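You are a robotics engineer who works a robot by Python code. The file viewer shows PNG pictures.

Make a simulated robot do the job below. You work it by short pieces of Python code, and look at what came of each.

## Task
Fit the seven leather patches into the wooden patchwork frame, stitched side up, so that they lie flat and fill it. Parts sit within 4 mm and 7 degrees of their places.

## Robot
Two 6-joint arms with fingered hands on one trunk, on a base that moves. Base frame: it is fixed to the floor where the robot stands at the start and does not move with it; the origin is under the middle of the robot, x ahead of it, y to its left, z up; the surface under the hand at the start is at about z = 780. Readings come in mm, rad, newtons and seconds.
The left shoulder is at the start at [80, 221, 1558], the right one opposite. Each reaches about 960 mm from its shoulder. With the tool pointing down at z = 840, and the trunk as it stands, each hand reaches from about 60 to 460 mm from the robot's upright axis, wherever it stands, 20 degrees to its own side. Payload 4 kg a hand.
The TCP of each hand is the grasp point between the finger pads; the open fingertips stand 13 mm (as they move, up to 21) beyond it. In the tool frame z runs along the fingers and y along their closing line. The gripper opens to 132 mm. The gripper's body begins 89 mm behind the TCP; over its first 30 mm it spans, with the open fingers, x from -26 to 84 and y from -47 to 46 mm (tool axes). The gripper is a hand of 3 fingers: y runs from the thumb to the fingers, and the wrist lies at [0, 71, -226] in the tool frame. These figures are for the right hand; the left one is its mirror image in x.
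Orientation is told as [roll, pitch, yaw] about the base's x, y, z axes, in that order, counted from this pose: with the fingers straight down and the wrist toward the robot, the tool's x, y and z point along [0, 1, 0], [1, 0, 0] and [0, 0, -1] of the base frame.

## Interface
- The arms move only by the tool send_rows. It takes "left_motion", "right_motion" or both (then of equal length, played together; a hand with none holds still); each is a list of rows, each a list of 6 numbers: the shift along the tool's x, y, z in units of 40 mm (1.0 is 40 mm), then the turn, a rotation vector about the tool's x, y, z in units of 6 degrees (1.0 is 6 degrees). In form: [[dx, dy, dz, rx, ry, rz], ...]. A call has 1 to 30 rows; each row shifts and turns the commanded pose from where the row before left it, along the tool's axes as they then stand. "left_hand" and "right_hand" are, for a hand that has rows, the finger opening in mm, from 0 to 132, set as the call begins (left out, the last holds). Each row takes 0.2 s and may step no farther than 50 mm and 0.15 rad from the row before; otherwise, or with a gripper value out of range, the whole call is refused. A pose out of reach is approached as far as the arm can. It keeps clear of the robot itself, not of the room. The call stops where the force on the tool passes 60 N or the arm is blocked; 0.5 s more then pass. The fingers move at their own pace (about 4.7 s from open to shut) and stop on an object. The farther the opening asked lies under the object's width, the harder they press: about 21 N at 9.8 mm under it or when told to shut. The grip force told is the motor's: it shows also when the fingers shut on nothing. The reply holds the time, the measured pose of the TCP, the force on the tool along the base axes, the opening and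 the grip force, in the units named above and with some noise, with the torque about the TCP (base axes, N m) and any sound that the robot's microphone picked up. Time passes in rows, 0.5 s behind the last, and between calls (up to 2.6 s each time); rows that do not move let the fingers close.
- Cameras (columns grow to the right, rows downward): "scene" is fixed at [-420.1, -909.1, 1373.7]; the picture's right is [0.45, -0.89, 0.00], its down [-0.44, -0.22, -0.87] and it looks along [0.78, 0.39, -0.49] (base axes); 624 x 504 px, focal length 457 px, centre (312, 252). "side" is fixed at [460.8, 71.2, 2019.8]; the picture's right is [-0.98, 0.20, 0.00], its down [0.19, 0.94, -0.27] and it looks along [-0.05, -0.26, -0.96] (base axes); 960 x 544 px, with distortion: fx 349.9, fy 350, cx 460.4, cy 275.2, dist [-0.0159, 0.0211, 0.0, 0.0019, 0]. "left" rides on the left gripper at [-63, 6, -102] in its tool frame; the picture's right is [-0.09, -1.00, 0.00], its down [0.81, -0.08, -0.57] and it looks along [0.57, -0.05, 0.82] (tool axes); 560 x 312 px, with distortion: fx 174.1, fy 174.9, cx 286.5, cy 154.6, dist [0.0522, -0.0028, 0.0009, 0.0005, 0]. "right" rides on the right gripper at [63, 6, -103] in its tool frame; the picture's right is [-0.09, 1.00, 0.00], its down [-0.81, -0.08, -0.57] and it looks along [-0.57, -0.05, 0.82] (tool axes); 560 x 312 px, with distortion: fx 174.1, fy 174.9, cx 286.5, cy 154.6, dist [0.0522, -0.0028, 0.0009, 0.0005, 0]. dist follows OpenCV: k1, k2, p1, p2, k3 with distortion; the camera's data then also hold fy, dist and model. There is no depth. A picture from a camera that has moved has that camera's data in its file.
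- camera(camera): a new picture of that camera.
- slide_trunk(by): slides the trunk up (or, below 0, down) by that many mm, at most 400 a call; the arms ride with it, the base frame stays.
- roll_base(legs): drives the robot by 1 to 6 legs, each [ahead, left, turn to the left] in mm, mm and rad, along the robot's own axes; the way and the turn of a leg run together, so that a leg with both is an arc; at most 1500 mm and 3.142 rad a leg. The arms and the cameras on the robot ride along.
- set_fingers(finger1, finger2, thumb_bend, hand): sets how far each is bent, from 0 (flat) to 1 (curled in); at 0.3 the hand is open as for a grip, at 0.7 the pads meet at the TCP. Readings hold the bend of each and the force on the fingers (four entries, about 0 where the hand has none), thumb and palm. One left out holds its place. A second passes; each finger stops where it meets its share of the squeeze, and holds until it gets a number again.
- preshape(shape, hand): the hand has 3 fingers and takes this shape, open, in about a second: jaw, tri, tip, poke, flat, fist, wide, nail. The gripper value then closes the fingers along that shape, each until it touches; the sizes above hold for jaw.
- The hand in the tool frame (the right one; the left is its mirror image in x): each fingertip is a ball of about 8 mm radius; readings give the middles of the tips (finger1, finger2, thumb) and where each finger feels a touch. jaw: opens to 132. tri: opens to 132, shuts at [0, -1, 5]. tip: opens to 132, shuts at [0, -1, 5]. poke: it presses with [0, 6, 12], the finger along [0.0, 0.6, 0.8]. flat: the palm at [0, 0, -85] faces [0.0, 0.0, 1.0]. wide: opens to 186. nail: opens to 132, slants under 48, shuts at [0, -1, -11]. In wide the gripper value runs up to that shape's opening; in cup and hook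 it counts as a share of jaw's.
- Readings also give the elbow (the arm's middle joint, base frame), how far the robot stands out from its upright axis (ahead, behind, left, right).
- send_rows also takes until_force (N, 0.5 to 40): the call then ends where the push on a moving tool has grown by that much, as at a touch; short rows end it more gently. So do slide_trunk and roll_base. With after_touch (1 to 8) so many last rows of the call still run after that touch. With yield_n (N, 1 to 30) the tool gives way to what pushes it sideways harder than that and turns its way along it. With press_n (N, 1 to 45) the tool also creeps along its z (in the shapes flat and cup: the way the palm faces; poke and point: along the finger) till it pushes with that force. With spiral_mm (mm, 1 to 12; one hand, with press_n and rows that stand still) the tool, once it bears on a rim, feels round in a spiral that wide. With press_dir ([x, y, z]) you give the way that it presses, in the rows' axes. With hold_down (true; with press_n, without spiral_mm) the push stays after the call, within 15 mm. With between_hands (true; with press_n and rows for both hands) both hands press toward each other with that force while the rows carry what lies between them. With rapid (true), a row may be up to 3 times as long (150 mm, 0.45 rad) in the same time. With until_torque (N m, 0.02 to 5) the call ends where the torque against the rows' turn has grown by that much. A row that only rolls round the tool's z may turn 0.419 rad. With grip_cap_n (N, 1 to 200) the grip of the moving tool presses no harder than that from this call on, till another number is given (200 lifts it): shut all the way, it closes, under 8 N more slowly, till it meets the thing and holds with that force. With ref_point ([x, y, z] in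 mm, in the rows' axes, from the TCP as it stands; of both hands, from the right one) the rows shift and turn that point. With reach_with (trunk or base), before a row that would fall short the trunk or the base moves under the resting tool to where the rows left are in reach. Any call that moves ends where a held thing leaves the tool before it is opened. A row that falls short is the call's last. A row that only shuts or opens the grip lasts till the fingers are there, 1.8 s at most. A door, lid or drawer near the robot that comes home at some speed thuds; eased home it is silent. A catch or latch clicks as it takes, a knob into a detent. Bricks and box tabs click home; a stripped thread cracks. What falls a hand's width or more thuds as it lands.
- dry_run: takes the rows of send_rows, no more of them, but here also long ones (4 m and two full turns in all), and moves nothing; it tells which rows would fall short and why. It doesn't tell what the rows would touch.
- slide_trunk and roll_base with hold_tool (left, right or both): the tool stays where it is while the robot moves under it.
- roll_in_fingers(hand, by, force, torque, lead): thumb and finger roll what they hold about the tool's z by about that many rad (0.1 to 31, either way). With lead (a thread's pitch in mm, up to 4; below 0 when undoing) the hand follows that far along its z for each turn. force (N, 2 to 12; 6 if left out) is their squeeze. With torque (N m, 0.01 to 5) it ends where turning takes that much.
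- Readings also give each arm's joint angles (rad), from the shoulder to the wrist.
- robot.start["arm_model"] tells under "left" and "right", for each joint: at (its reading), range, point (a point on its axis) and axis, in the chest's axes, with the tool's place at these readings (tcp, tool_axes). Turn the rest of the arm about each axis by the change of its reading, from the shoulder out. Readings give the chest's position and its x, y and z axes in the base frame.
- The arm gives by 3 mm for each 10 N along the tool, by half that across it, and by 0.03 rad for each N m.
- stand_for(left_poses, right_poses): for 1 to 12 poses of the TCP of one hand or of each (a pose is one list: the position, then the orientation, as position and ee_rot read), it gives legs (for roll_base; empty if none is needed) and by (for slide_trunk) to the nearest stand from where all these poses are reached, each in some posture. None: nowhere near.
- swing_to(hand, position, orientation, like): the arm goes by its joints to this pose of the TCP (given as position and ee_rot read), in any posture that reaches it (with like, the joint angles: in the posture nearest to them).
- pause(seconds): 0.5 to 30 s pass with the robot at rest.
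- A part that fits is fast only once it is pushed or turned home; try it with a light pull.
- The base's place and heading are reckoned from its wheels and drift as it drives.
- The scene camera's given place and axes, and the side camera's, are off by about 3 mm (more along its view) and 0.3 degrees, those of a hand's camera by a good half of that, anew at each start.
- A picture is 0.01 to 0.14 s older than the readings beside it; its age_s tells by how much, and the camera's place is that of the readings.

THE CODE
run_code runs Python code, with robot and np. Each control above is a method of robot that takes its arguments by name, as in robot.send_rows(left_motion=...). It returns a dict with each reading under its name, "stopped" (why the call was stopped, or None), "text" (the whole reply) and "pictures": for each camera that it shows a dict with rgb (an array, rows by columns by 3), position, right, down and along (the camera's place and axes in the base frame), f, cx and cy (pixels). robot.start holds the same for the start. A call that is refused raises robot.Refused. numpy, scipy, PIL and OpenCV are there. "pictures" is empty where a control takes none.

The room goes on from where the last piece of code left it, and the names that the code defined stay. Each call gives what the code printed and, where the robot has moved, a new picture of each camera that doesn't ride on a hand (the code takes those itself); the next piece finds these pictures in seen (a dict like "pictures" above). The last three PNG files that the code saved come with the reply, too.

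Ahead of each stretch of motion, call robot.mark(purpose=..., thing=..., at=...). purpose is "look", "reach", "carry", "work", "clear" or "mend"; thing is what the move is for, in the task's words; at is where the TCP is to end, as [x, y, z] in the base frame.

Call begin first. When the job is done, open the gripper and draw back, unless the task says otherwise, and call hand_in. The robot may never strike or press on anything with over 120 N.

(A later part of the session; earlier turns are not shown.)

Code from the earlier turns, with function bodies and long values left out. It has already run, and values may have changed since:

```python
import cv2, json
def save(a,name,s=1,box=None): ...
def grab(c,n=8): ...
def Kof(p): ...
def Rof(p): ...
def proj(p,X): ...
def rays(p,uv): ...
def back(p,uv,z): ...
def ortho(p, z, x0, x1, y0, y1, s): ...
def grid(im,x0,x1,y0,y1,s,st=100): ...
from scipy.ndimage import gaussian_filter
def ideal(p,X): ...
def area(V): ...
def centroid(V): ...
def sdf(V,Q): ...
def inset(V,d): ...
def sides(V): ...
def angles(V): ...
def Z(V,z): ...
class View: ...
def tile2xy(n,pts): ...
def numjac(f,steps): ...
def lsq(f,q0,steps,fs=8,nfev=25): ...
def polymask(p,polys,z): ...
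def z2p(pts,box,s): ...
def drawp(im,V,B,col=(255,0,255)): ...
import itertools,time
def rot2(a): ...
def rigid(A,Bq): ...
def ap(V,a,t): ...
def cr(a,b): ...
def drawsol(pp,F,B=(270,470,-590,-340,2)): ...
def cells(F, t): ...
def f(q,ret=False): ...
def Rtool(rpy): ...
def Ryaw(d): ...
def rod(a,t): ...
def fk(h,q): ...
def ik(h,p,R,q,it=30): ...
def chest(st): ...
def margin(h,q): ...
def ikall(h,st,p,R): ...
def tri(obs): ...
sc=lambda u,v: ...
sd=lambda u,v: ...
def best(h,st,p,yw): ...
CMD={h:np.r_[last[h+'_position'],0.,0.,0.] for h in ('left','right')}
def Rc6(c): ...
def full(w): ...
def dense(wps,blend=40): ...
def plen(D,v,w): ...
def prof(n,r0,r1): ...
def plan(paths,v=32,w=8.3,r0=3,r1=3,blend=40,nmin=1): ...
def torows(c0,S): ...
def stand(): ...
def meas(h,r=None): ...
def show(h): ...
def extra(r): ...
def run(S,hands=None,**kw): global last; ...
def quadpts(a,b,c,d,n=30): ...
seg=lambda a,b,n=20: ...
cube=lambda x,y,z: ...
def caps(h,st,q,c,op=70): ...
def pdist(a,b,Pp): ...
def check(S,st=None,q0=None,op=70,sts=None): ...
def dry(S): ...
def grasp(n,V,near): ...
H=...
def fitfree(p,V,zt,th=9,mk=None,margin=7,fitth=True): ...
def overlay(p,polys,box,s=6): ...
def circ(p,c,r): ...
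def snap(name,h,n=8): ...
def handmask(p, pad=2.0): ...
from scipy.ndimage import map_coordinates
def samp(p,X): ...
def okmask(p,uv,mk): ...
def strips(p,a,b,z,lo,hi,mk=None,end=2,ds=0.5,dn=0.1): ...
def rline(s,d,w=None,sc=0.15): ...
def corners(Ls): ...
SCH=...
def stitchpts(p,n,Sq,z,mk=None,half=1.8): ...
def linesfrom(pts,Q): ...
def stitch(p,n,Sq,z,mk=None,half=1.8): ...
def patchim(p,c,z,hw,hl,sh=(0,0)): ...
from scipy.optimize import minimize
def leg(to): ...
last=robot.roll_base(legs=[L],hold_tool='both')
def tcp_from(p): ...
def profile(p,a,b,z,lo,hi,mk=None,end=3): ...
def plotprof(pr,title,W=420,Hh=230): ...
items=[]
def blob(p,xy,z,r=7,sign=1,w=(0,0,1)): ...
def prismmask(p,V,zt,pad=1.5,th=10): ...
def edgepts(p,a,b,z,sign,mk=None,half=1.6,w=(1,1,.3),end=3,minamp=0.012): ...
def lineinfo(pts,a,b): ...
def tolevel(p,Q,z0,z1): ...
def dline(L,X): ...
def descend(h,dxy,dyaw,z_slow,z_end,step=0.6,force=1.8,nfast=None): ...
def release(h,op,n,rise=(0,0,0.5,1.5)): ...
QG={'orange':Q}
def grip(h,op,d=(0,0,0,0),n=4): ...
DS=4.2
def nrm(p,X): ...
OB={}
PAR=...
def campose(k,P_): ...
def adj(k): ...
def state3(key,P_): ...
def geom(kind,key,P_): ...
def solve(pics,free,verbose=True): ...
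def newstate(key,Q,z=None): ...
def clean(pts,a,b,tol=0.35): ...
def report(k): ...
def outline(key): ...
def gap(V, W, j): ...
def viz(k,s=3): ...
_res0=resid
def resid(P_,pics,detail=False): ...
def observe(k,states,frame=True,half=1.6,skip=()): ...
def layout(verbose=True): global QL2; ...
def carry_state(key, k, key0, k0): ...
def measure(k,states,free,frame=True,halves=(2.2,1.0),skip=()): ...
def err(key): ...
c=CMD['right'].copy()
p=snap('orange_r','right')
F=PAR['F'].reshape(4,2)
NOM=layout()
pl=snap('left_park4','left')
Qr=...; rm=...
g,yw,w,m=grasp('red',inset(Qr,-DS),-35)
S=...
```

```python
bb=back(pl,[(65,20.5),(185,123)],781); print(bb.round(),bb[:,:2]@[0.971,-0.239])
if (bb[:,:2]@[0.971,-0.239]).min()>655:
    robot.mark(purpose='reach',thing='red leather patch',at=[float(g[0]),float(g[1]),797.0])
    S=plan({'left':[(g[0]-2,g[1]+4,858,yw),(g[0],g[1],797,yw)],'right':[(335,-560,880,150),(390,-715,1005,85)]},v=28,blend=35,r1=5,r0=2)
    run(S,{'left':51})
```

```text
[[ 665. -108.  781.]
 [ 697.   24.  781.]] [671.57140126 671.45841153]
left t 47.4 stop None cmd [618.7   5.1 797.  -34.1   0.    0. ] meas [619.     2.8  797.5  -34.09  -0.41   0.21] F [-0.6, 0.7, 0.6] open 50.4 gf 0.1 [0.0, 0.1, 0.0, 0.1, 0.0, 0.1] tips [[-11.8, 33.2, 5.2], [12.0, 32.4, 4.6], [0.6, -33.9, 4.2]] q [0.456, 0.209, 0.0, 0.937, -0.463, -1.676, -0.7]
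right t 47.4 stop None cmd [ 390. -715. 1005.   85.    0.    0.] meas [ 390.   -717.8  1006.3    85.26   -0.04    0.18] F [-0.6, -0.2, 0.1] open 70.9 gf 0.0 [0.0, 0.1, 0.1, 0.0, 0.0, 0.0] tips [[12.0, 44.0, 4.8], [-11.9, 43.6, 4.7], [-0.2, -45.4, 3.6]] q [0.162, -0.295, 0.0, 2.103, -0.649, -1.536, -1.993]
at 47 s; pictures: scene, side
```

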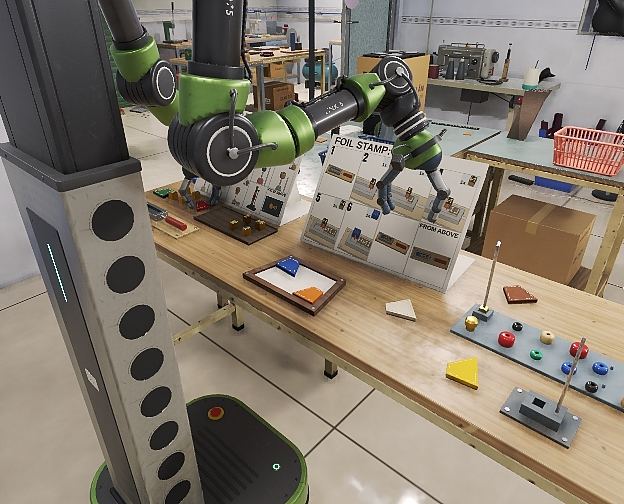

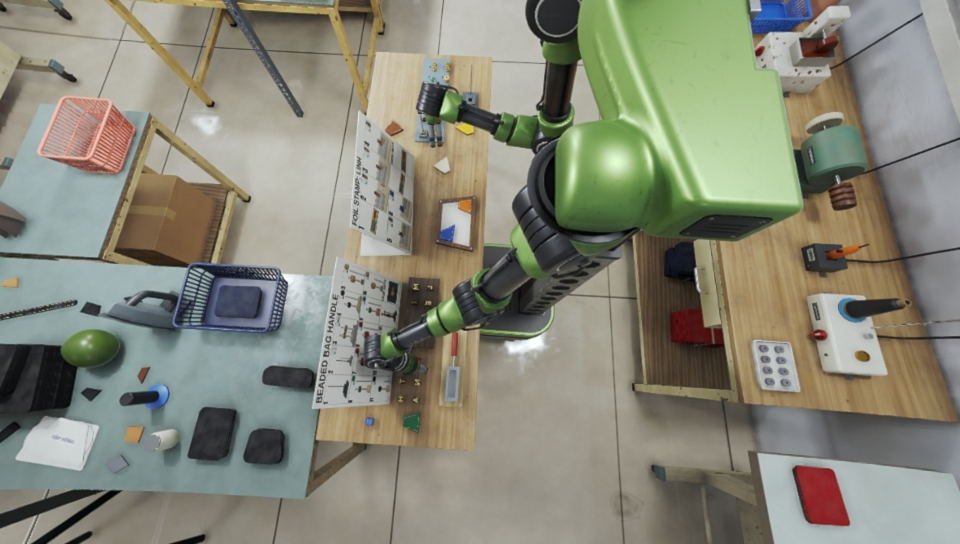

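```python
p=snap('red_g','left'); mk=handmask(p,.7); tc=tcp_from(p); print(tc)
Q,rm=stitch(p,'red',Qr,792,mk,half=3); print(Q.round(2).tolist(),sides(Q).round(2),angles(Q).round(2),rm); QG['red']=Q
g2,yw2,w,m=grasp('red',inset(Q,-DS),-35); print(g2-tc[:2],yw2-meas('left')[3],w,m)
tips=tc+p['tips']@Rtool(p['rot']).T
save(overlay(p,[(Z(Q,792),(255,0,255))]+[(circ(p,t,8),(0,255,0)) for t in tips],(170,40,400,200),6),'hands.png')
pr=snap('right_park','right'); save(pr['rgb'],'r.png',3)
```

```text
[618.69554296   4.21672952 797.89164988]
[[648.53, 26.06], [630.15, 33.82], [586.82, -2.98], [617.78, -19.62]] [19.95 56.85 35.15 55.07] [ 78.95 116.76  68.6   95.68] [0.06, 0.07, 0.06, 0.07]
[0.49632784 3.03439263] 0.1445143457246445 36.06765226665106 9
at 47 s; pictures: hands.png, r.png
```

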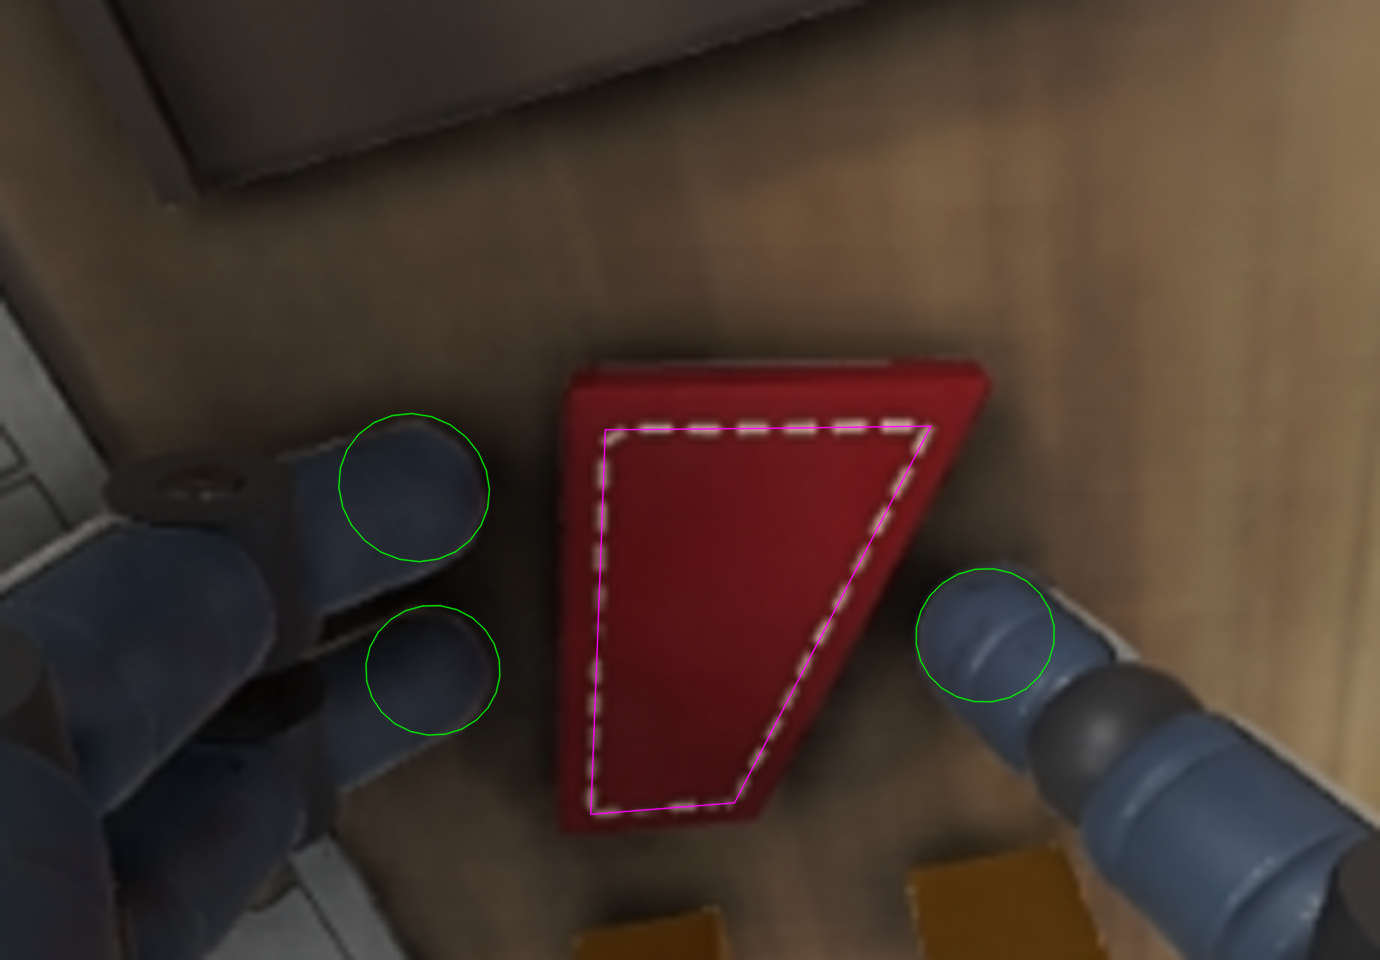

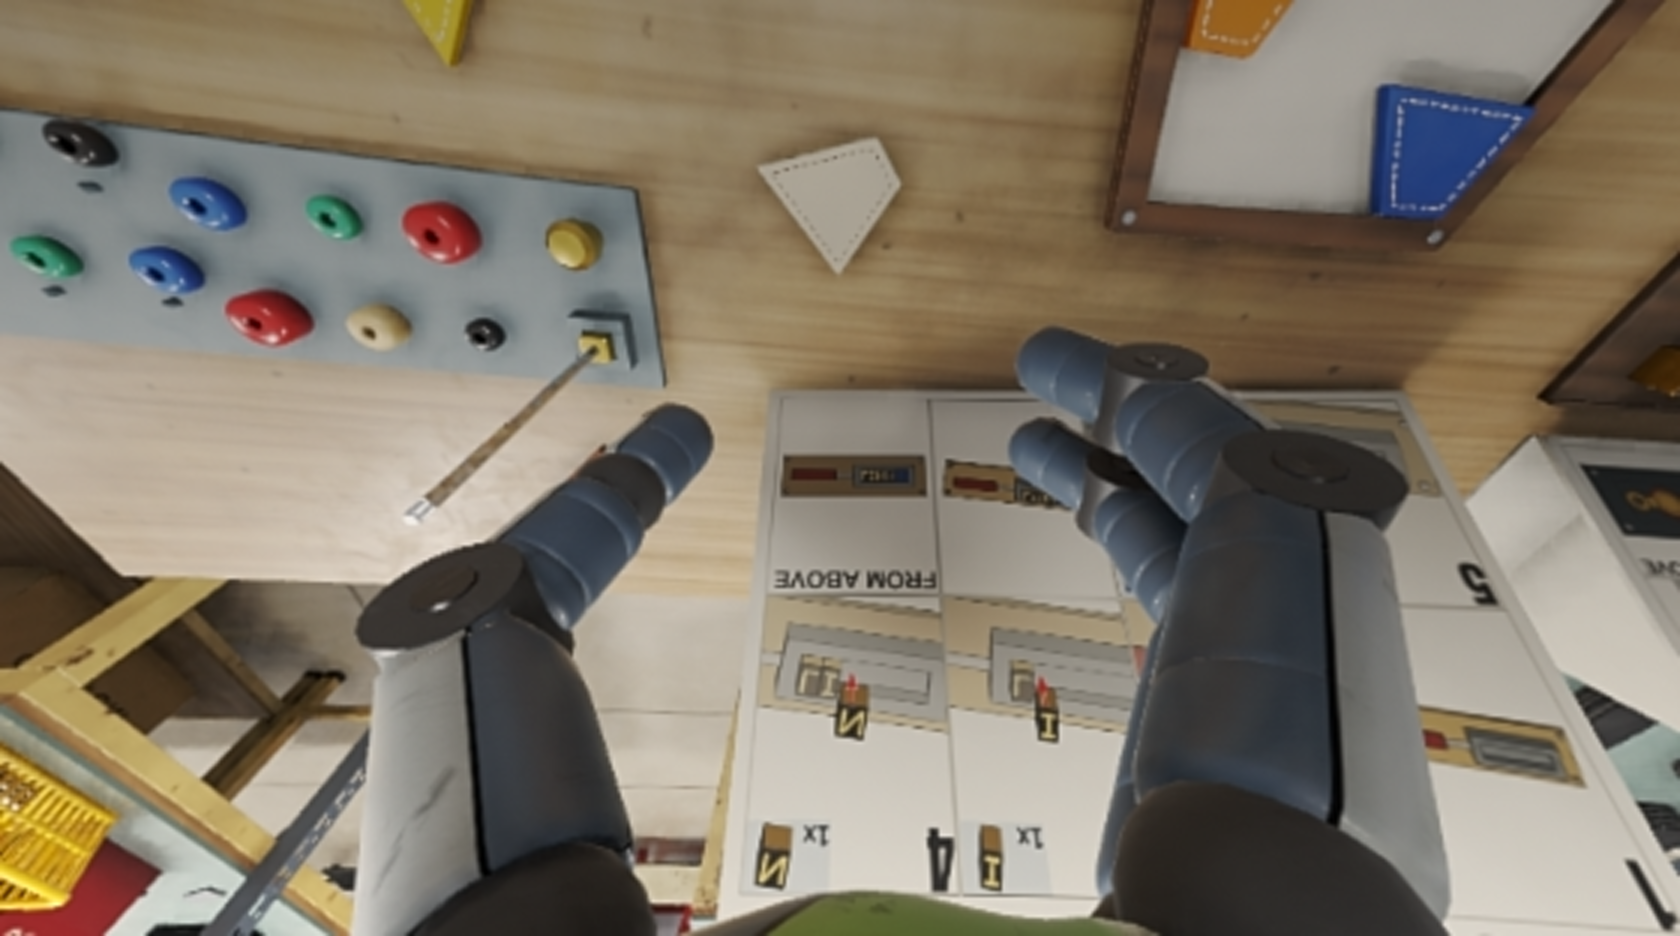

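```python
grip('left',24,(-0.4,2.0,-0.5,0.1)); print(last.get('left_touch'))
p=snap('red_c','left'); Qc,rm=stitch(p,'red',Q,792,handmask(p,.7),half=2.5); print((Qc-Q).round(1).tolist())
def place_pose(n,h,Qc,near):
    a,t=rigid(inset(Qc,-DS),NOM[n]); c=CMD[h]; yw=c[3]+np.degrees(a); return ap(c[:2],a,t),near+(yw-near+180)%360-180
t_,ywt=place_pose('red','left',Qc,65); print(t_,ywt); c=CMD['left'].copy()
S=plan({'left':[(c[0],c[1],850,c[3]),(520,-140,856,5),(t_[0],t_[1],845,ywt),(t_[0],t_[1],820,ywt)]},v=30,blend=35,r1=4); check(S,op=36); dry(S)
```

```text
left t 48.5 stop None cmd [618.3   7.1 796.5 -34.    0.    0. ] meas [618.1    5.1  797.2  -34.09  -0.41   0.21] F [0.2, 0.3, -0.4] open 34.2 gf 8.0 [3.0, 2.9, 0.0, 0.1, 5.4, 0.0] tips [[-12.4, 25.1, 5.0], [11.9, 24.7, 4.5], [-0.5, -25.5, 2.6]] q [0.459, 0.209, 0.0, 0.935, -0.466, -1.672, -0.702]
[[-12.3, 18.6, 4.8], [11.2, 18.1, 5.4], [-2.0, -18.3, 4.3]]
[[-2.2, 0.7], [-1.8, 0.7], [-1.5, -0.3], [-1.3, 0.3]]
[ 367.99114318 -403.74444318] 63.85734222377272
left rows 23 joint margin (-0.07, 4, 7) max dq 0.17 clear {'bead': (26, 'f2', 0), 'letters': (11, 'f1', 12)}
arm-arm (196, 'wrist', 'fore', 20)
left hand would fall short: row 6, 7, 8, 9, 10, 11 (row 6: joint 5 at its end (1 is at the shoulder); short by 8.0 mm and 0.035 rad; another posture of the arm reaches the last pose; with reach_with the robot looks for a place from which the rows are in reach)
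left fingertips at the last pose, as now bent (base frame): [[390.0, -389.0, 817.0], [368.0, -379.0, 817.0], [357.0, -429.0, 819.0]]
at 49 s; pictures: scene, side
```

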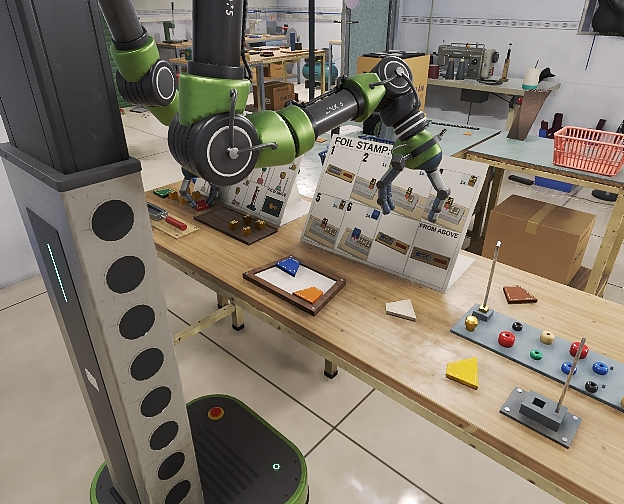

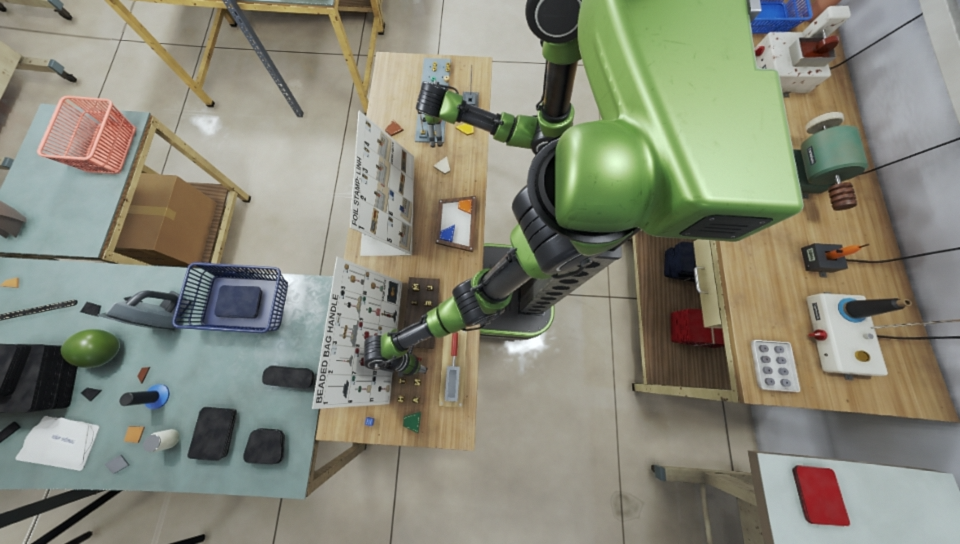

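```python
def go(S,hands=None,op=60,**kw):
    check(S,op=op); n=len(next(iter(S.values())))
    Sd={h:S[h][np.linspace(0,n-1,min(n,30)).round().astype(int)] for h in S}
    t=robot.dry_run(**{h+'_motion':torows(CMD[h],Sd[h]) for h in S})['text']
    if not t.startswith('every row'): print('NOT RUN',t); return None
    return run(S,hands,**kw)
S=plan({'left':[(c[0],c[1],850,c[3]),(478,-135,858,5,0,-9),(t_[0],t_[1],845,ywt),(t_[0],t_[1],820,ywt)]},v=30,blend=35,r1=4)
robot.mark(purpose='carry',thing='red leather patch',at=[float(t_[0]),float(t_[1]),808.0])
go(S,op=36)
```

```text
left rows 23 joint margin (0.02, 4, 6) max dq 0.18 clear {'bead': (26, 'f2', 0), 'letters': (24, 'f1', 10), 'holder': (44, 'th', 6)}
arm-arm (196, 'wrist', 'fore', 20)
left t 53.6 stop None cmd [ 368.  -403.7  820.    63.9    0.     0. ] meas [ 367.2  -406.    823.9    64.     -0.05    0.03] F [-0.6, 0.1, 0.6] open 34.4 gf 7.9 [3.1, 2.8, 0.1, 0.0, 5.6, 0.1] tips [[-12.4, 25.1, 5.0], [11.9, 24.7, 4.5], [-0.5, -25.5, 2.6]] q [-0.803, -0.239, 0.0, 1.515, 0.696, -0.949, 1.871]
at 54 s; pictures: scene, side
```

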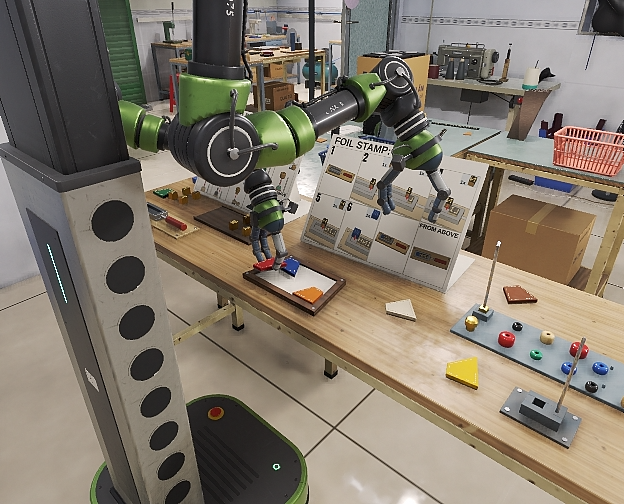

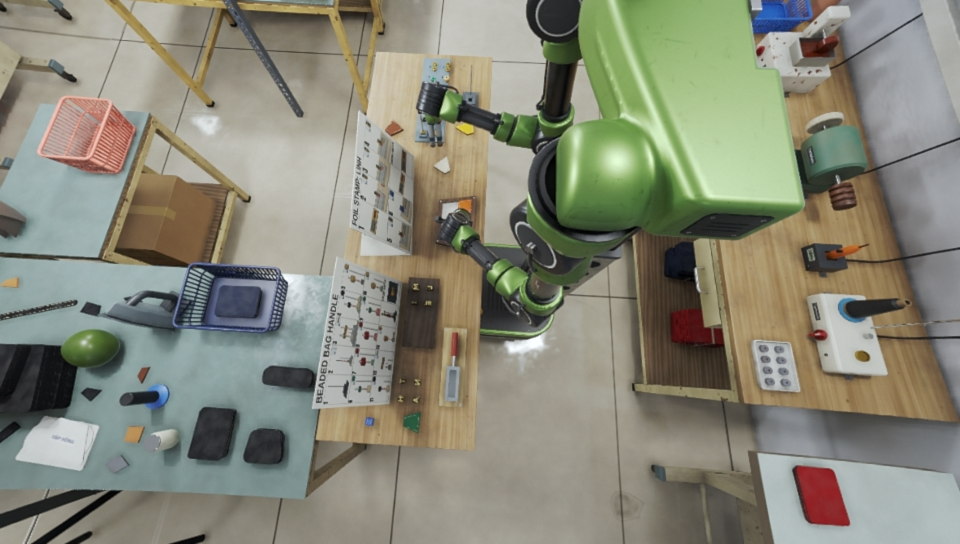

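```python
p=snap('red_p','left'); print(tcp_from(p),last.get('left_touch'))
newstate('red:tab',QG['red']); 
for k in ('red_g','left_park4'): observe(k,['red:tab'],False,2.8)
newstate('red:h0',Qc,792); carry_state('red:h1','red_p','red:h0','red_c'); del PAR['red:h0']; del PAR['cam_red_c']
def model_overlay(k,states,s=3,box=(0,0,560,312)):
    p=adj(k); return overlay(p,[(geom('in',None,PAR),(0,255,0)),(geom('out',None,PAR),(255,255,0))]+[(state3(x,PAR),(0,255,255)) for x in states],box,s)
def orth_overlay(k,states,z=797):
    p=adj(k); B=(260,480,-600,-340,5); o=ortho(p,z,*B); o=np.clip(255*(o/255.)**0.7,0,255).astype(np.uint8)
    for X in [geom('in',None,PAR),geom('out',None,PAR)]+[state3(x,PAR) for x in states]: drawp(o,tolevel(p,X[:,:2],X[:,2].mean(),z),B)
    return o
save(p['rgb'],'hands.png',3); save(orth_overlay('red_p',['red:h1','blue:in','orange:in']),'o.png')
```

```text
[ 364.9772825  -404.3694322   824.40615145] [[-12.0, 19.7, 5.4], [11.2, 18.1, 4.7], [-1.7, -17.9, 5.3]]
at 54 s; pictures: hands.png, o.png
```

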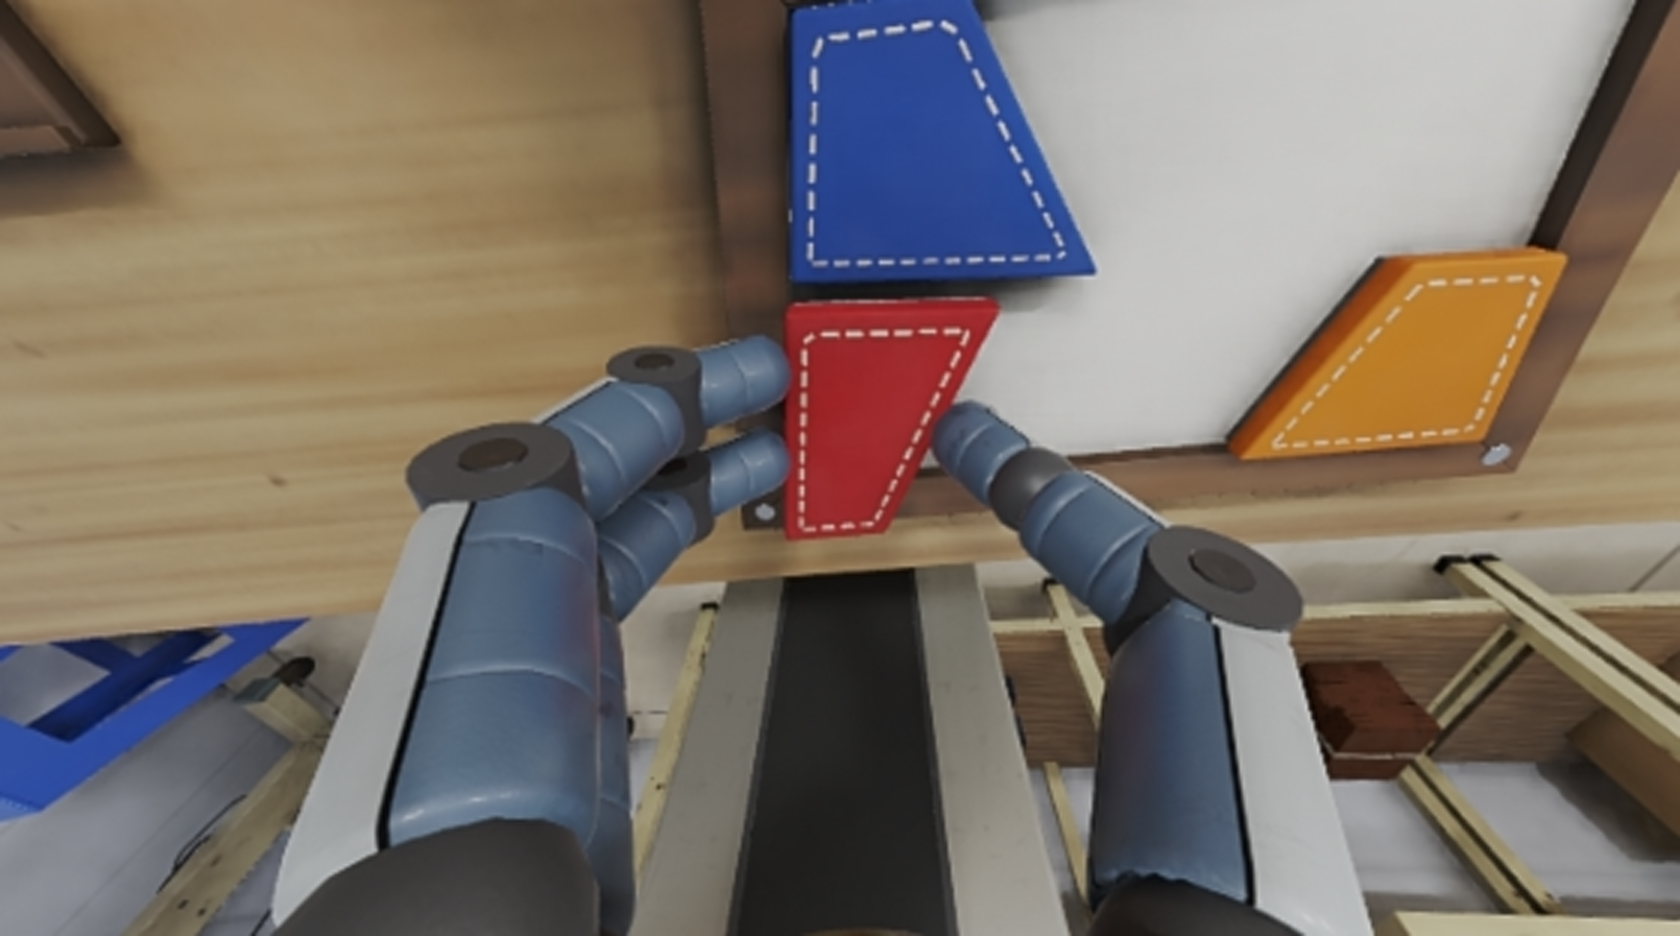

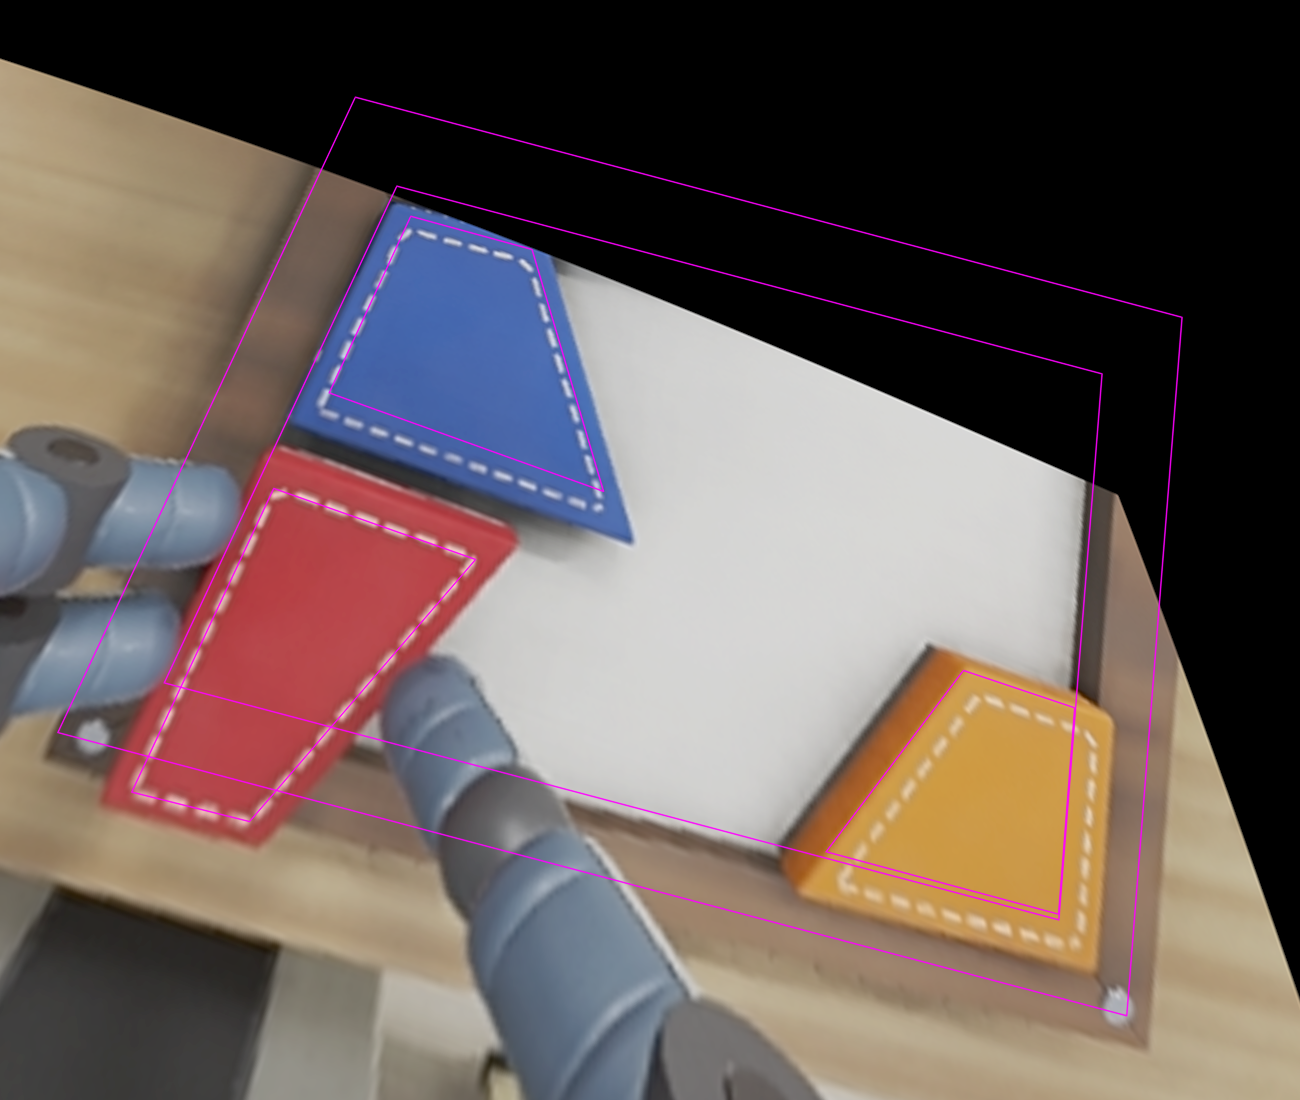

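```python
def coarse(k,states,rng=8,rz=5):
    PAR['cam_'+k]=np.zeros(6); p=adj(k); mk=handmask(p); pts=[];ch=[]
    maps={}
    for s in states:
        n=s.split(':')[0]; g_=p['f32']@np.array(SCH[n],float); maps[n]=np.clip(gaussian_filter(g_,0.8)-cv2.morphologyEx(g_,cv2.MORPH_OPEN,np.ones((4,4))),0,60)*mk
        X=state3(s,PAR); pts.append((n,np.vstack([seg(X[i],X[(i+1)%4],25) for i in range(4)])))
    def score(d): return sum(map_coordinates(maps[n],proj(p,X-d).T[::-1],order=1,cval=0).sum() for n,X in pts)
    D=np.array([(x,y,z) for x in np.arange(-rng,rng+.1,1) for y in np.arange(-rng,rng+.1,1) for z in np.arange(-rz,rz+.1,1.25)])
    sc_=np.array([score(d) for d in D]); r=minimize(lambda d:-score(d),D[sc_.argmax()],method='Nelder-Mead',options=dict(initial_simplex=D[sc_.argmax()]+np.vstack([np.zeros(3),np.eye(3)*.5])))
    PAR['cam_'+k][:3]=r.x; print('coarse',r.x.round(2))
def resid(P_,pics,detail=False):
    r=_res0(P_,pics,detail)
    if detail: return r
    n=sum(len(o[3]) if o[0]!='screw' else 2 for k in pics for o in OB[k])
    for j,k in enumerate(pics):
        f_=0.35 if (H[k]['hand']=='left' or H[k].get('stand')=='B') else 0.8
        r[n+6*j:n+6*j+3]*=f_; r[n+6*j+3:n+6*j+6]*=0.5
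    return np.r_[r,[(P_['zp'][0]-P_['zt'][0]-7.8)/1.0]*12]
coarse('red_p',['blue:in','orange:in'])
newstate('red:h0',Qc,792); carry_state('red:h1','red_p','red:h0','red_c'); del PAR['red:h0']; del PAR['cam_red_c']
measure('red_p',['red:h1','blue:in','orange:in'],['red:h1'],halves=(1.8,1.0)); err('red:h1')
H['left0']['stand']='0'; H['left_park2']['stand']='0'; H['left_park']['stand']='0'
for k,sts_ in [('left0',['red:tab','blue:tab']),('left_park2',['red:tab']),('left_park4',['red:tab']),('red_g',['red:tab'])]:
    coarse(k,sts_,6,2.5); measure(k,sts_,[],False,(1.8,1.2))
H['right_park']['stand']=None; coarse('right_park',['blue:in','orange:in'],5,2.5); measure('right_park',['blue:in','orange:in'],[],True,(2.2,1.6))
t0=time.time(); SD=solve(list(OB),list(PAR)); print(time.time()-t0)
for k in ('red_p','red_g','left0','left_park2','left_park4'): report(k)
for k in ['F','wr','df','scr','zp','zt','red:h1','mpos_left','mrot_left','mpos_right','mrot_right']: print(k,PAR[k].round(2),SD[k].round(2))
F=PAR['F'].reshape(4,2); print(sides(F),angles(F)); NOM=layout()
for k in ('blue:in','orange:in','red:h1'): err(k); print(sides(outline(k)).round(2),angles(outline(k)).round(2),sides(NOM[k.split(':')[0]]).round(2))
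V=outline('red:h1'); print('red gaps near',-gap(V[[0,1]],F,0),'left',-gap(V[[3,0]],F,3),'blue',gap(V[[2,3]],outline('blue:in'),0))
save(viz('red_p'),'o.png'); H['scene4']=grab('scene',16); save(H['scene4']['rgb'],'sc.png',12,(235,240,335,320))
```

```text
coarse [ 2.63 -0.85 -4.28]
red_p [ 2.85 -1.79 -4.29  0.29  0.58 -0.18] red:h10:-0.03/0.21 | red:h11:-0.01/0.08 | red:h12:0.02/0.12 | red:h13:-0.01/0.11 | blue:in0:-0.04/0.13 | blue:in1:0.00/0.10 | blue:in2:-0.05/0.08 | blue:in3:0.03/0.31 | orange:in0:-0.02/0.21 | orange:in1:0.09/0.16 | orange:in2:-0.00/0.15 | orange:in3:0.07/0.10 | in0:-0.09/0.14 | floor0:0.12/0.11 | out0:0.10/0.14 | in1:0.25/0.06 | floor1:0.02/0.06 | out1:-0.33/0.07 | screw1:-0.00/0.07
red:h1 [ 363.58 -403.03  172.19  816.06   -1.17    0.82] to go [ 1.76 -0.29] 0.12
coarse [-0.48 -1.4  -2.45]
left0 [-3.11 -1.57 -2.55  0.15  0.37  0.92] red:tab0:-0.09/0.07 | red:tab1:-0.15/0.17 | red:tab2:-0.16/0.15 | red:tab3:-0.07/0.10 | blue:tab0:0.04/0.18 | blue:tab1:0.11/0.21 | blue:tab2:-0.09/0.15 | blue:tab3:0.07/0.15
coarse [-3.7   2.81  5.5 ]
left_park2 [-2.77  2.12  3.59 -0.01 -0.09  0.01] red:tab0:-0.05/0.14 | red:tab1:0.07/0.20 | red:tab2:-0.02/0.08 | red:tab3:0.05/0.12
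coarse [-1.19  3.17  3.62]
left_park4 [-0.66  2.91  2.31  0.01  0.03 -0.03] red:tab0:-0.01/0.12 | red:tab1:-0.00/0.20 | red:tab2:-0.01/0.15 | red:tab3:-0.00/0.17
coarse [-0.14 -0.27  0.07]
red_g [-0.    0.01 -0.34 -0.    0.01 -0.01] red:tab0:-0.00/0.05 | red:tab1:-0.00/0.12 | red:tab2:0.00/0.10 | red:tab3:-0.01/0.16
coarse [-0.32  2.63  0.81]
right_park [-0.76  3.95  0.1   0.26  0.09  0.16] blue:in0:0.06/0.19 | blue:in1:0.07/0.20 | blue:in2:0.00/0.14 | blue:in3:-0.02/0.13 | orange:in1:0.05/0.20 | orange:in2:0.02/0.16 | orange:in3:0.04/0.09 | in3:0.06/0.03 | floor3:0.26/0.04 | out3:-0.03/0.08 | screw2:0.06/0.07 | screw3:0.07/0.11 | floor2:-0.12/0.13
cost 263.8 2977
5.059972047805786
red_p [ 1.71 -0.99 -1.19  0.17  0.17  0.03] red:h10:-0.02/0.20 | red:h11:-0.02/0.08 | red:h12:0.02/0.12 | red:h13:-0.02/0.10 | blue:in0:-0.04/0.13 | blue:in1:-0.01/0.09 | blue:in2:-0.03/0.08 | blue:in3:-0.00/0.20 | orange:in0:-0.01/0.20 | orange:in1:0.06/0.16 | orange:in2:-0.02/0.15 | orange:in3:0.04/0.10 | in0:-0.12/0.14 | floor0:0.08/0.11 | out0:0.09/0.14 | in1:0.23/0.06 | floor1:-0.02/0.06 | out1:-0.26/0.07 | screw1:0.00/0.07
red_g [ 0.18  0.49 -0.17 -0.02 -0.01  0.  ] red:tab0:0.01/0.06 | red:tab1:-0.02/0.12 | red:tab2:0.01/0.10 | red:tab3:-0.03/0.16
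left0 [-1.03 -0.97 -1.14 -0.08 -0.03  0.  ] red:tab0:0.00/0.07 | red:tab1:0.00/0.15 | red:tab2:-0.01/0.17 | red:tab3:0.01/0.10 | blue:tab0:0.01/0.12 | blue:tab1:0.00/0.20 | blue:tab2:-0.00/0.12 | blue:tab3:-0.01/0.16
left_park2 [ 0.14 -0.82  0.86 -0.   -0.02 -0.  ] red:tab0:-0.03/0.13 | red:tab1:0.06/0.20 | red:tab2:-0.01/0.08 | red:tab3:0.05/0.12
left_park4 [ 0.77  0.92  0.12  0.01  0.01 -0.01] red:tab0:0.01/0.12 | red:tab1:0.00/0.19 | red:tab2:0.00/0.13 | red:tab3:0.00/0.17
F [ 340.36 -371.49  292.17 -555.9   404.27 -564.46  442.65 -419.09] [0.93 1.08 0.82 0.97 0.74 0.91 0.85 0.98]
wr [15.43] [0.08]
df [5.68] [0.08]
scr [7.77 0.69] [0.06 0.1 ]
zp [799.41] [0.09]
zt [791.62] [0.29]
red:h1 [ 364.07 -403.83  172.49  818.71   -1.34    0.73] [2.7  2.71 8.24 0.7  1.05 1.11]
mpos_left [-0.75 -0.53  2.44] [1.3  1.26 1.32]
mrot_left [0.05 0.17 0.05] [0.21 0.27 0.22]
mpos_right [0.7  0.72 0.36] [0.71 0.66 0.61]
mrot_right [ 0.1  -0.03  0.36] [0.14 0.17 0.23]
[190.60398369 112.42901648 150.34751321 112.82630514] [ 79.68977911  79.72020072 100.42469145 100.16532872]
layout [ 0.573  0.45   0.149  0.521  0.681  0.27   0.422  0.821  0.427  0.605  0.21   0.744  0.538  0.669 -0.006] 0.14909993205041966
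blue:in [ 412.03 -433.83  -12.27] to go [0.47 0.25] 0.27
[70.59 60.38 30.61 46.53] [ 84.57  53.79 121.72  99.92] [70.67 60.36 30.56 46.58]
orange:in [ 323.86 -535.16    3.19] to go [ 0.34 -0.41] -0.14
[58.89 49.08 29.52 54.24] [ 67.79  79.51 104.29 108.41] [58.84 48.87 29.5  54.55]
red:h1 [ 364.07 -403.83  172.49  818.71   -1.34    0.73] to go [0.22 0.48] 0.11
[27.25 64.57 44.41 62.72] [ 79.31 116.32  68.53  95.84] [27.17 64.64 44.42 62.71]
red gaps near [1.11133306 1.19904258] left [1.82911916 1.61727065] blue [0.72421486 0.96487219]
at 54 s; pictures: o.png, sc.png
```

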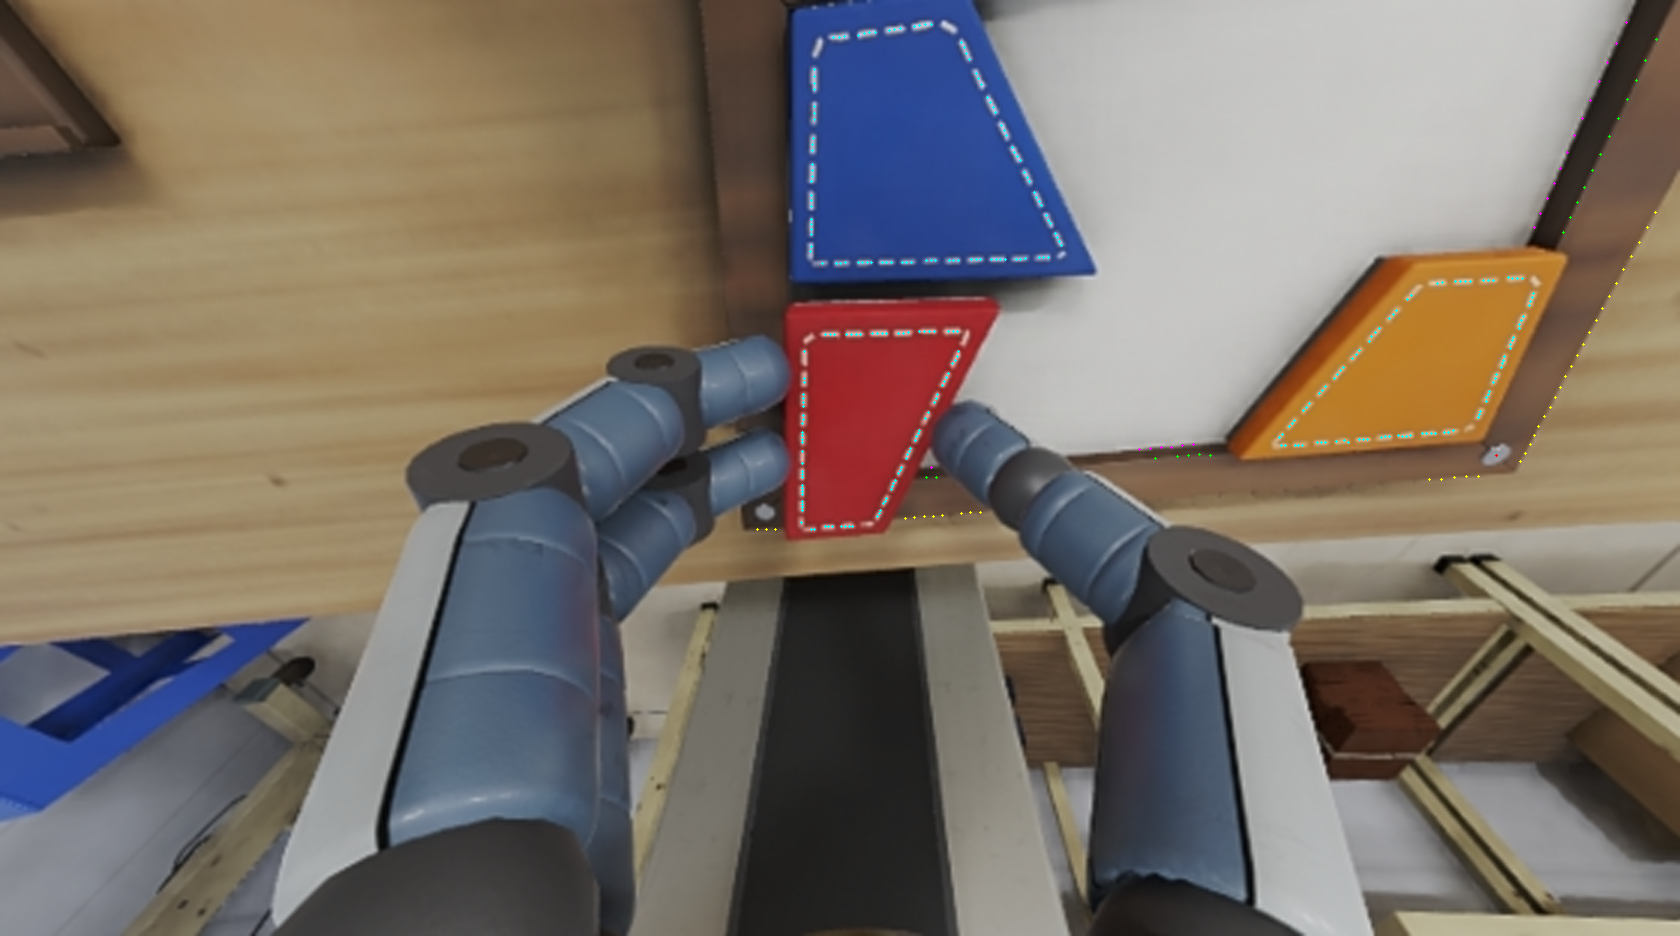

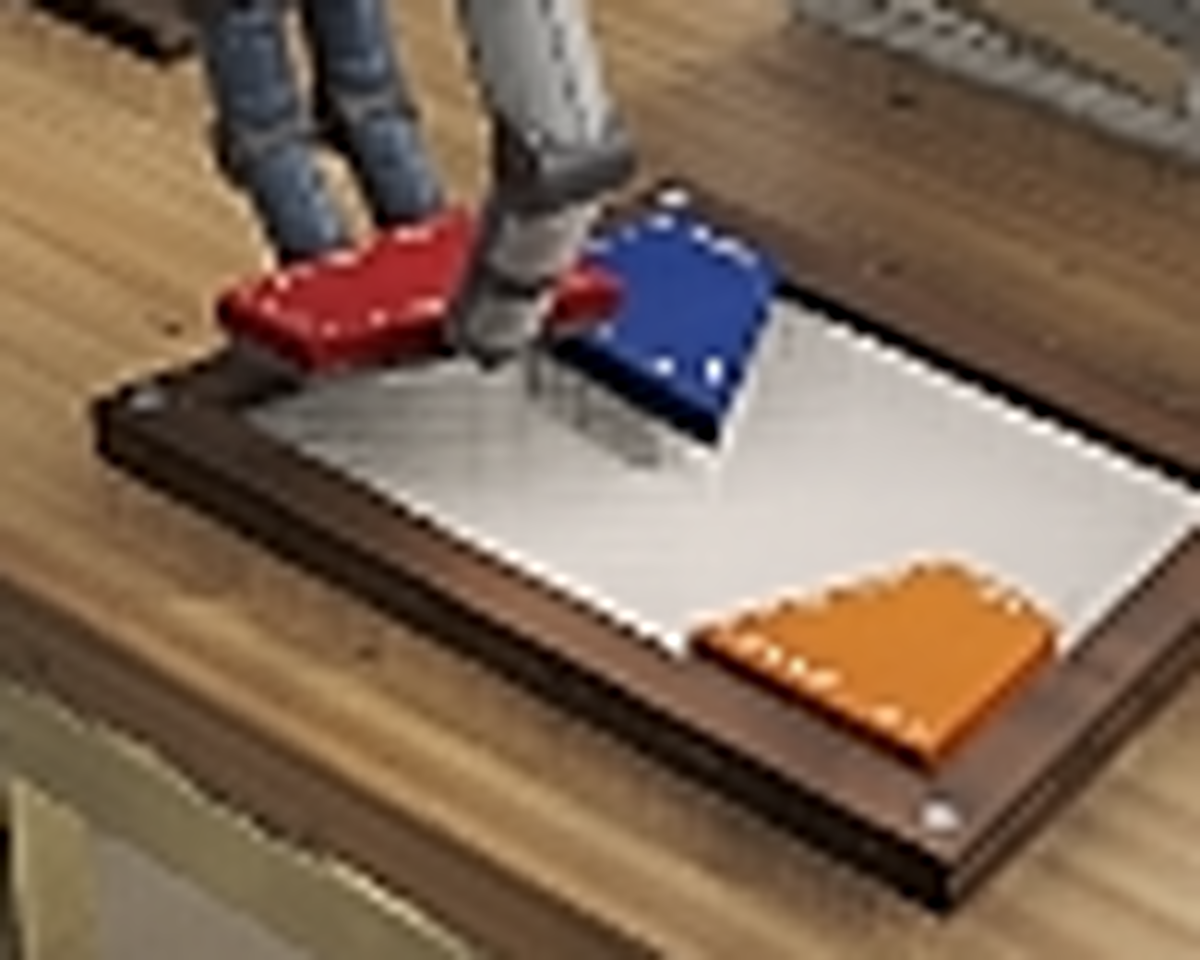

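```python
descend('left',np.array([0.15,0.5]),0.1,812.5,801,step=0.8,nfast=3); print(last.get('left_touch'))
```

```text
left t 57.0 stop stopped in row 14 (left hand): the force on the tool changed by as much as was asked; the commanded pose now lies on the row's line, as far along as the tool got cmd [ 368.1 -405.1  807.    64.    -0.1    0. ] meas [ 368.1  -405.1   807.     64.     -0.05    0.03] F [-0.8, 0.5, 1.2] open 34.5 gf 8.2 [4.2, 4.0, 0.0, 0.1, 6.4, 0.1] tips [[-12.1, 24.0, 5.3], [11.9, 24.7, 4.5], [0.2, -25.2, 4.0]] q [-0.799, -0.222, 0.0, 1.45, 0.721, -0.916, 1.829]
[[-11.6, 19.4, 5.7], [11.2, 19.5, 7.3], [-1.1, -18.7, 5.4]]
at 57 s; pictures: scene, side
```

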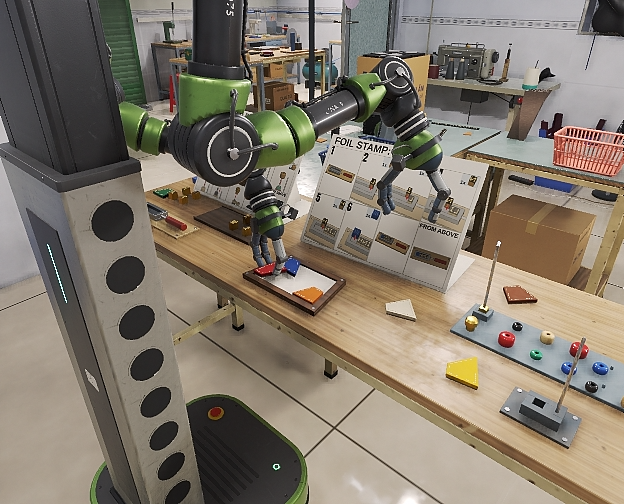

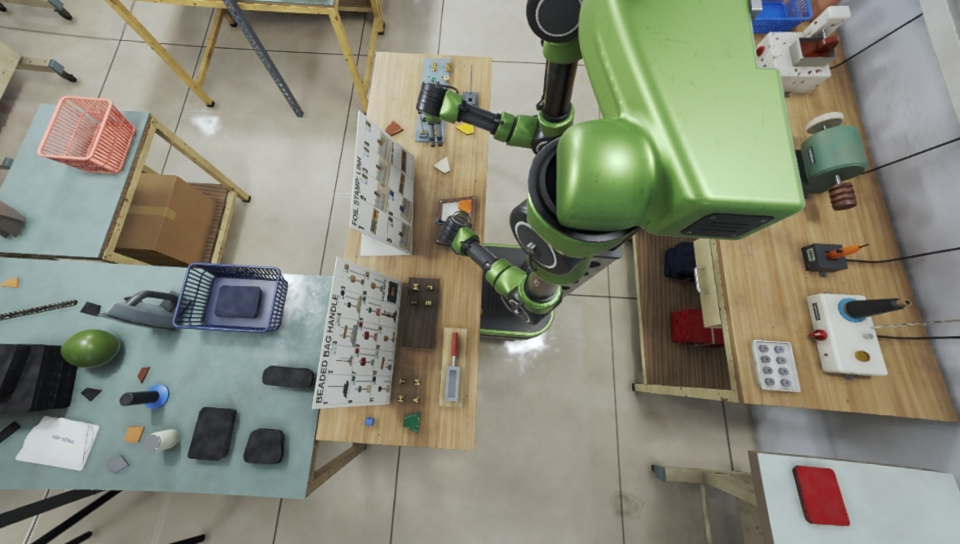

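```python
PL=['blue:in','orange:in']
def look(k,h,key=None,key0=None,k0=None,rng=5):
    p=snap(k,h); print(tcp_from(p)); 
    if CURST: p['stand']=CURST
    coarse(k,PL,rng,3.75)
    if key: carry_state(key,k,key0,k0)
    measure(k,([key] if key else [])+PL,[key] if key else [],halves=(1.8,1.0))
    if key: err(key)
    save(viz(k),'o.png'); return p
CURST=None
p=look('red_t','left','red:h2','red:h1','red_p')
V=outline('red:h2'); print('red gaps near',-gap(V[[0,1]],F,0),'left',-gap(V[[3,0]],F,3),'blue',gap(V[[2,3]],outline('blue:in'),0))
```

```text
[ 366.5772825  -404.7694322   808.80615145]
coarse [ 0.59  0.55 -1.01]
red_t [-0.46  1.49 -1.13 -0.92 -0.62  0.29] red:h20:0.00/0.12 | red:h21:0.01/0.10 | red:h22:0.00/0.10 | red:h23:0.01/0.12 | blue:in0:-0.36/0.25 | blue:in1:0.06/0.21 | blue:in2:-0.06/0.07 | blue:in3:0.05/0.12 | orange:in0:-0.05/0.21 | orange:in1:0.03/0.17 | orange:in2:-0.35/0.19 | orange:in3:0.04/0.15 | in0:0.07/0.25 | floor0:0.17/0.08 | out0:0.00/0.17 | floor1:0.07/0.05 | out1:-0.16/0.04 | screw0:-0.25/0.07 | screw1:-0.01/0.22
red:h2 [ 363.93 -403.01  172.79  802.28    0.08    0.25] to go [ 0.36 -0.33] -0.06
red gaps near [0.69508282 0.86561117] left [1.0620486  1.04079033] blue [1.04323139 1.41883766]
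at 57 s; pictures: o.png
```

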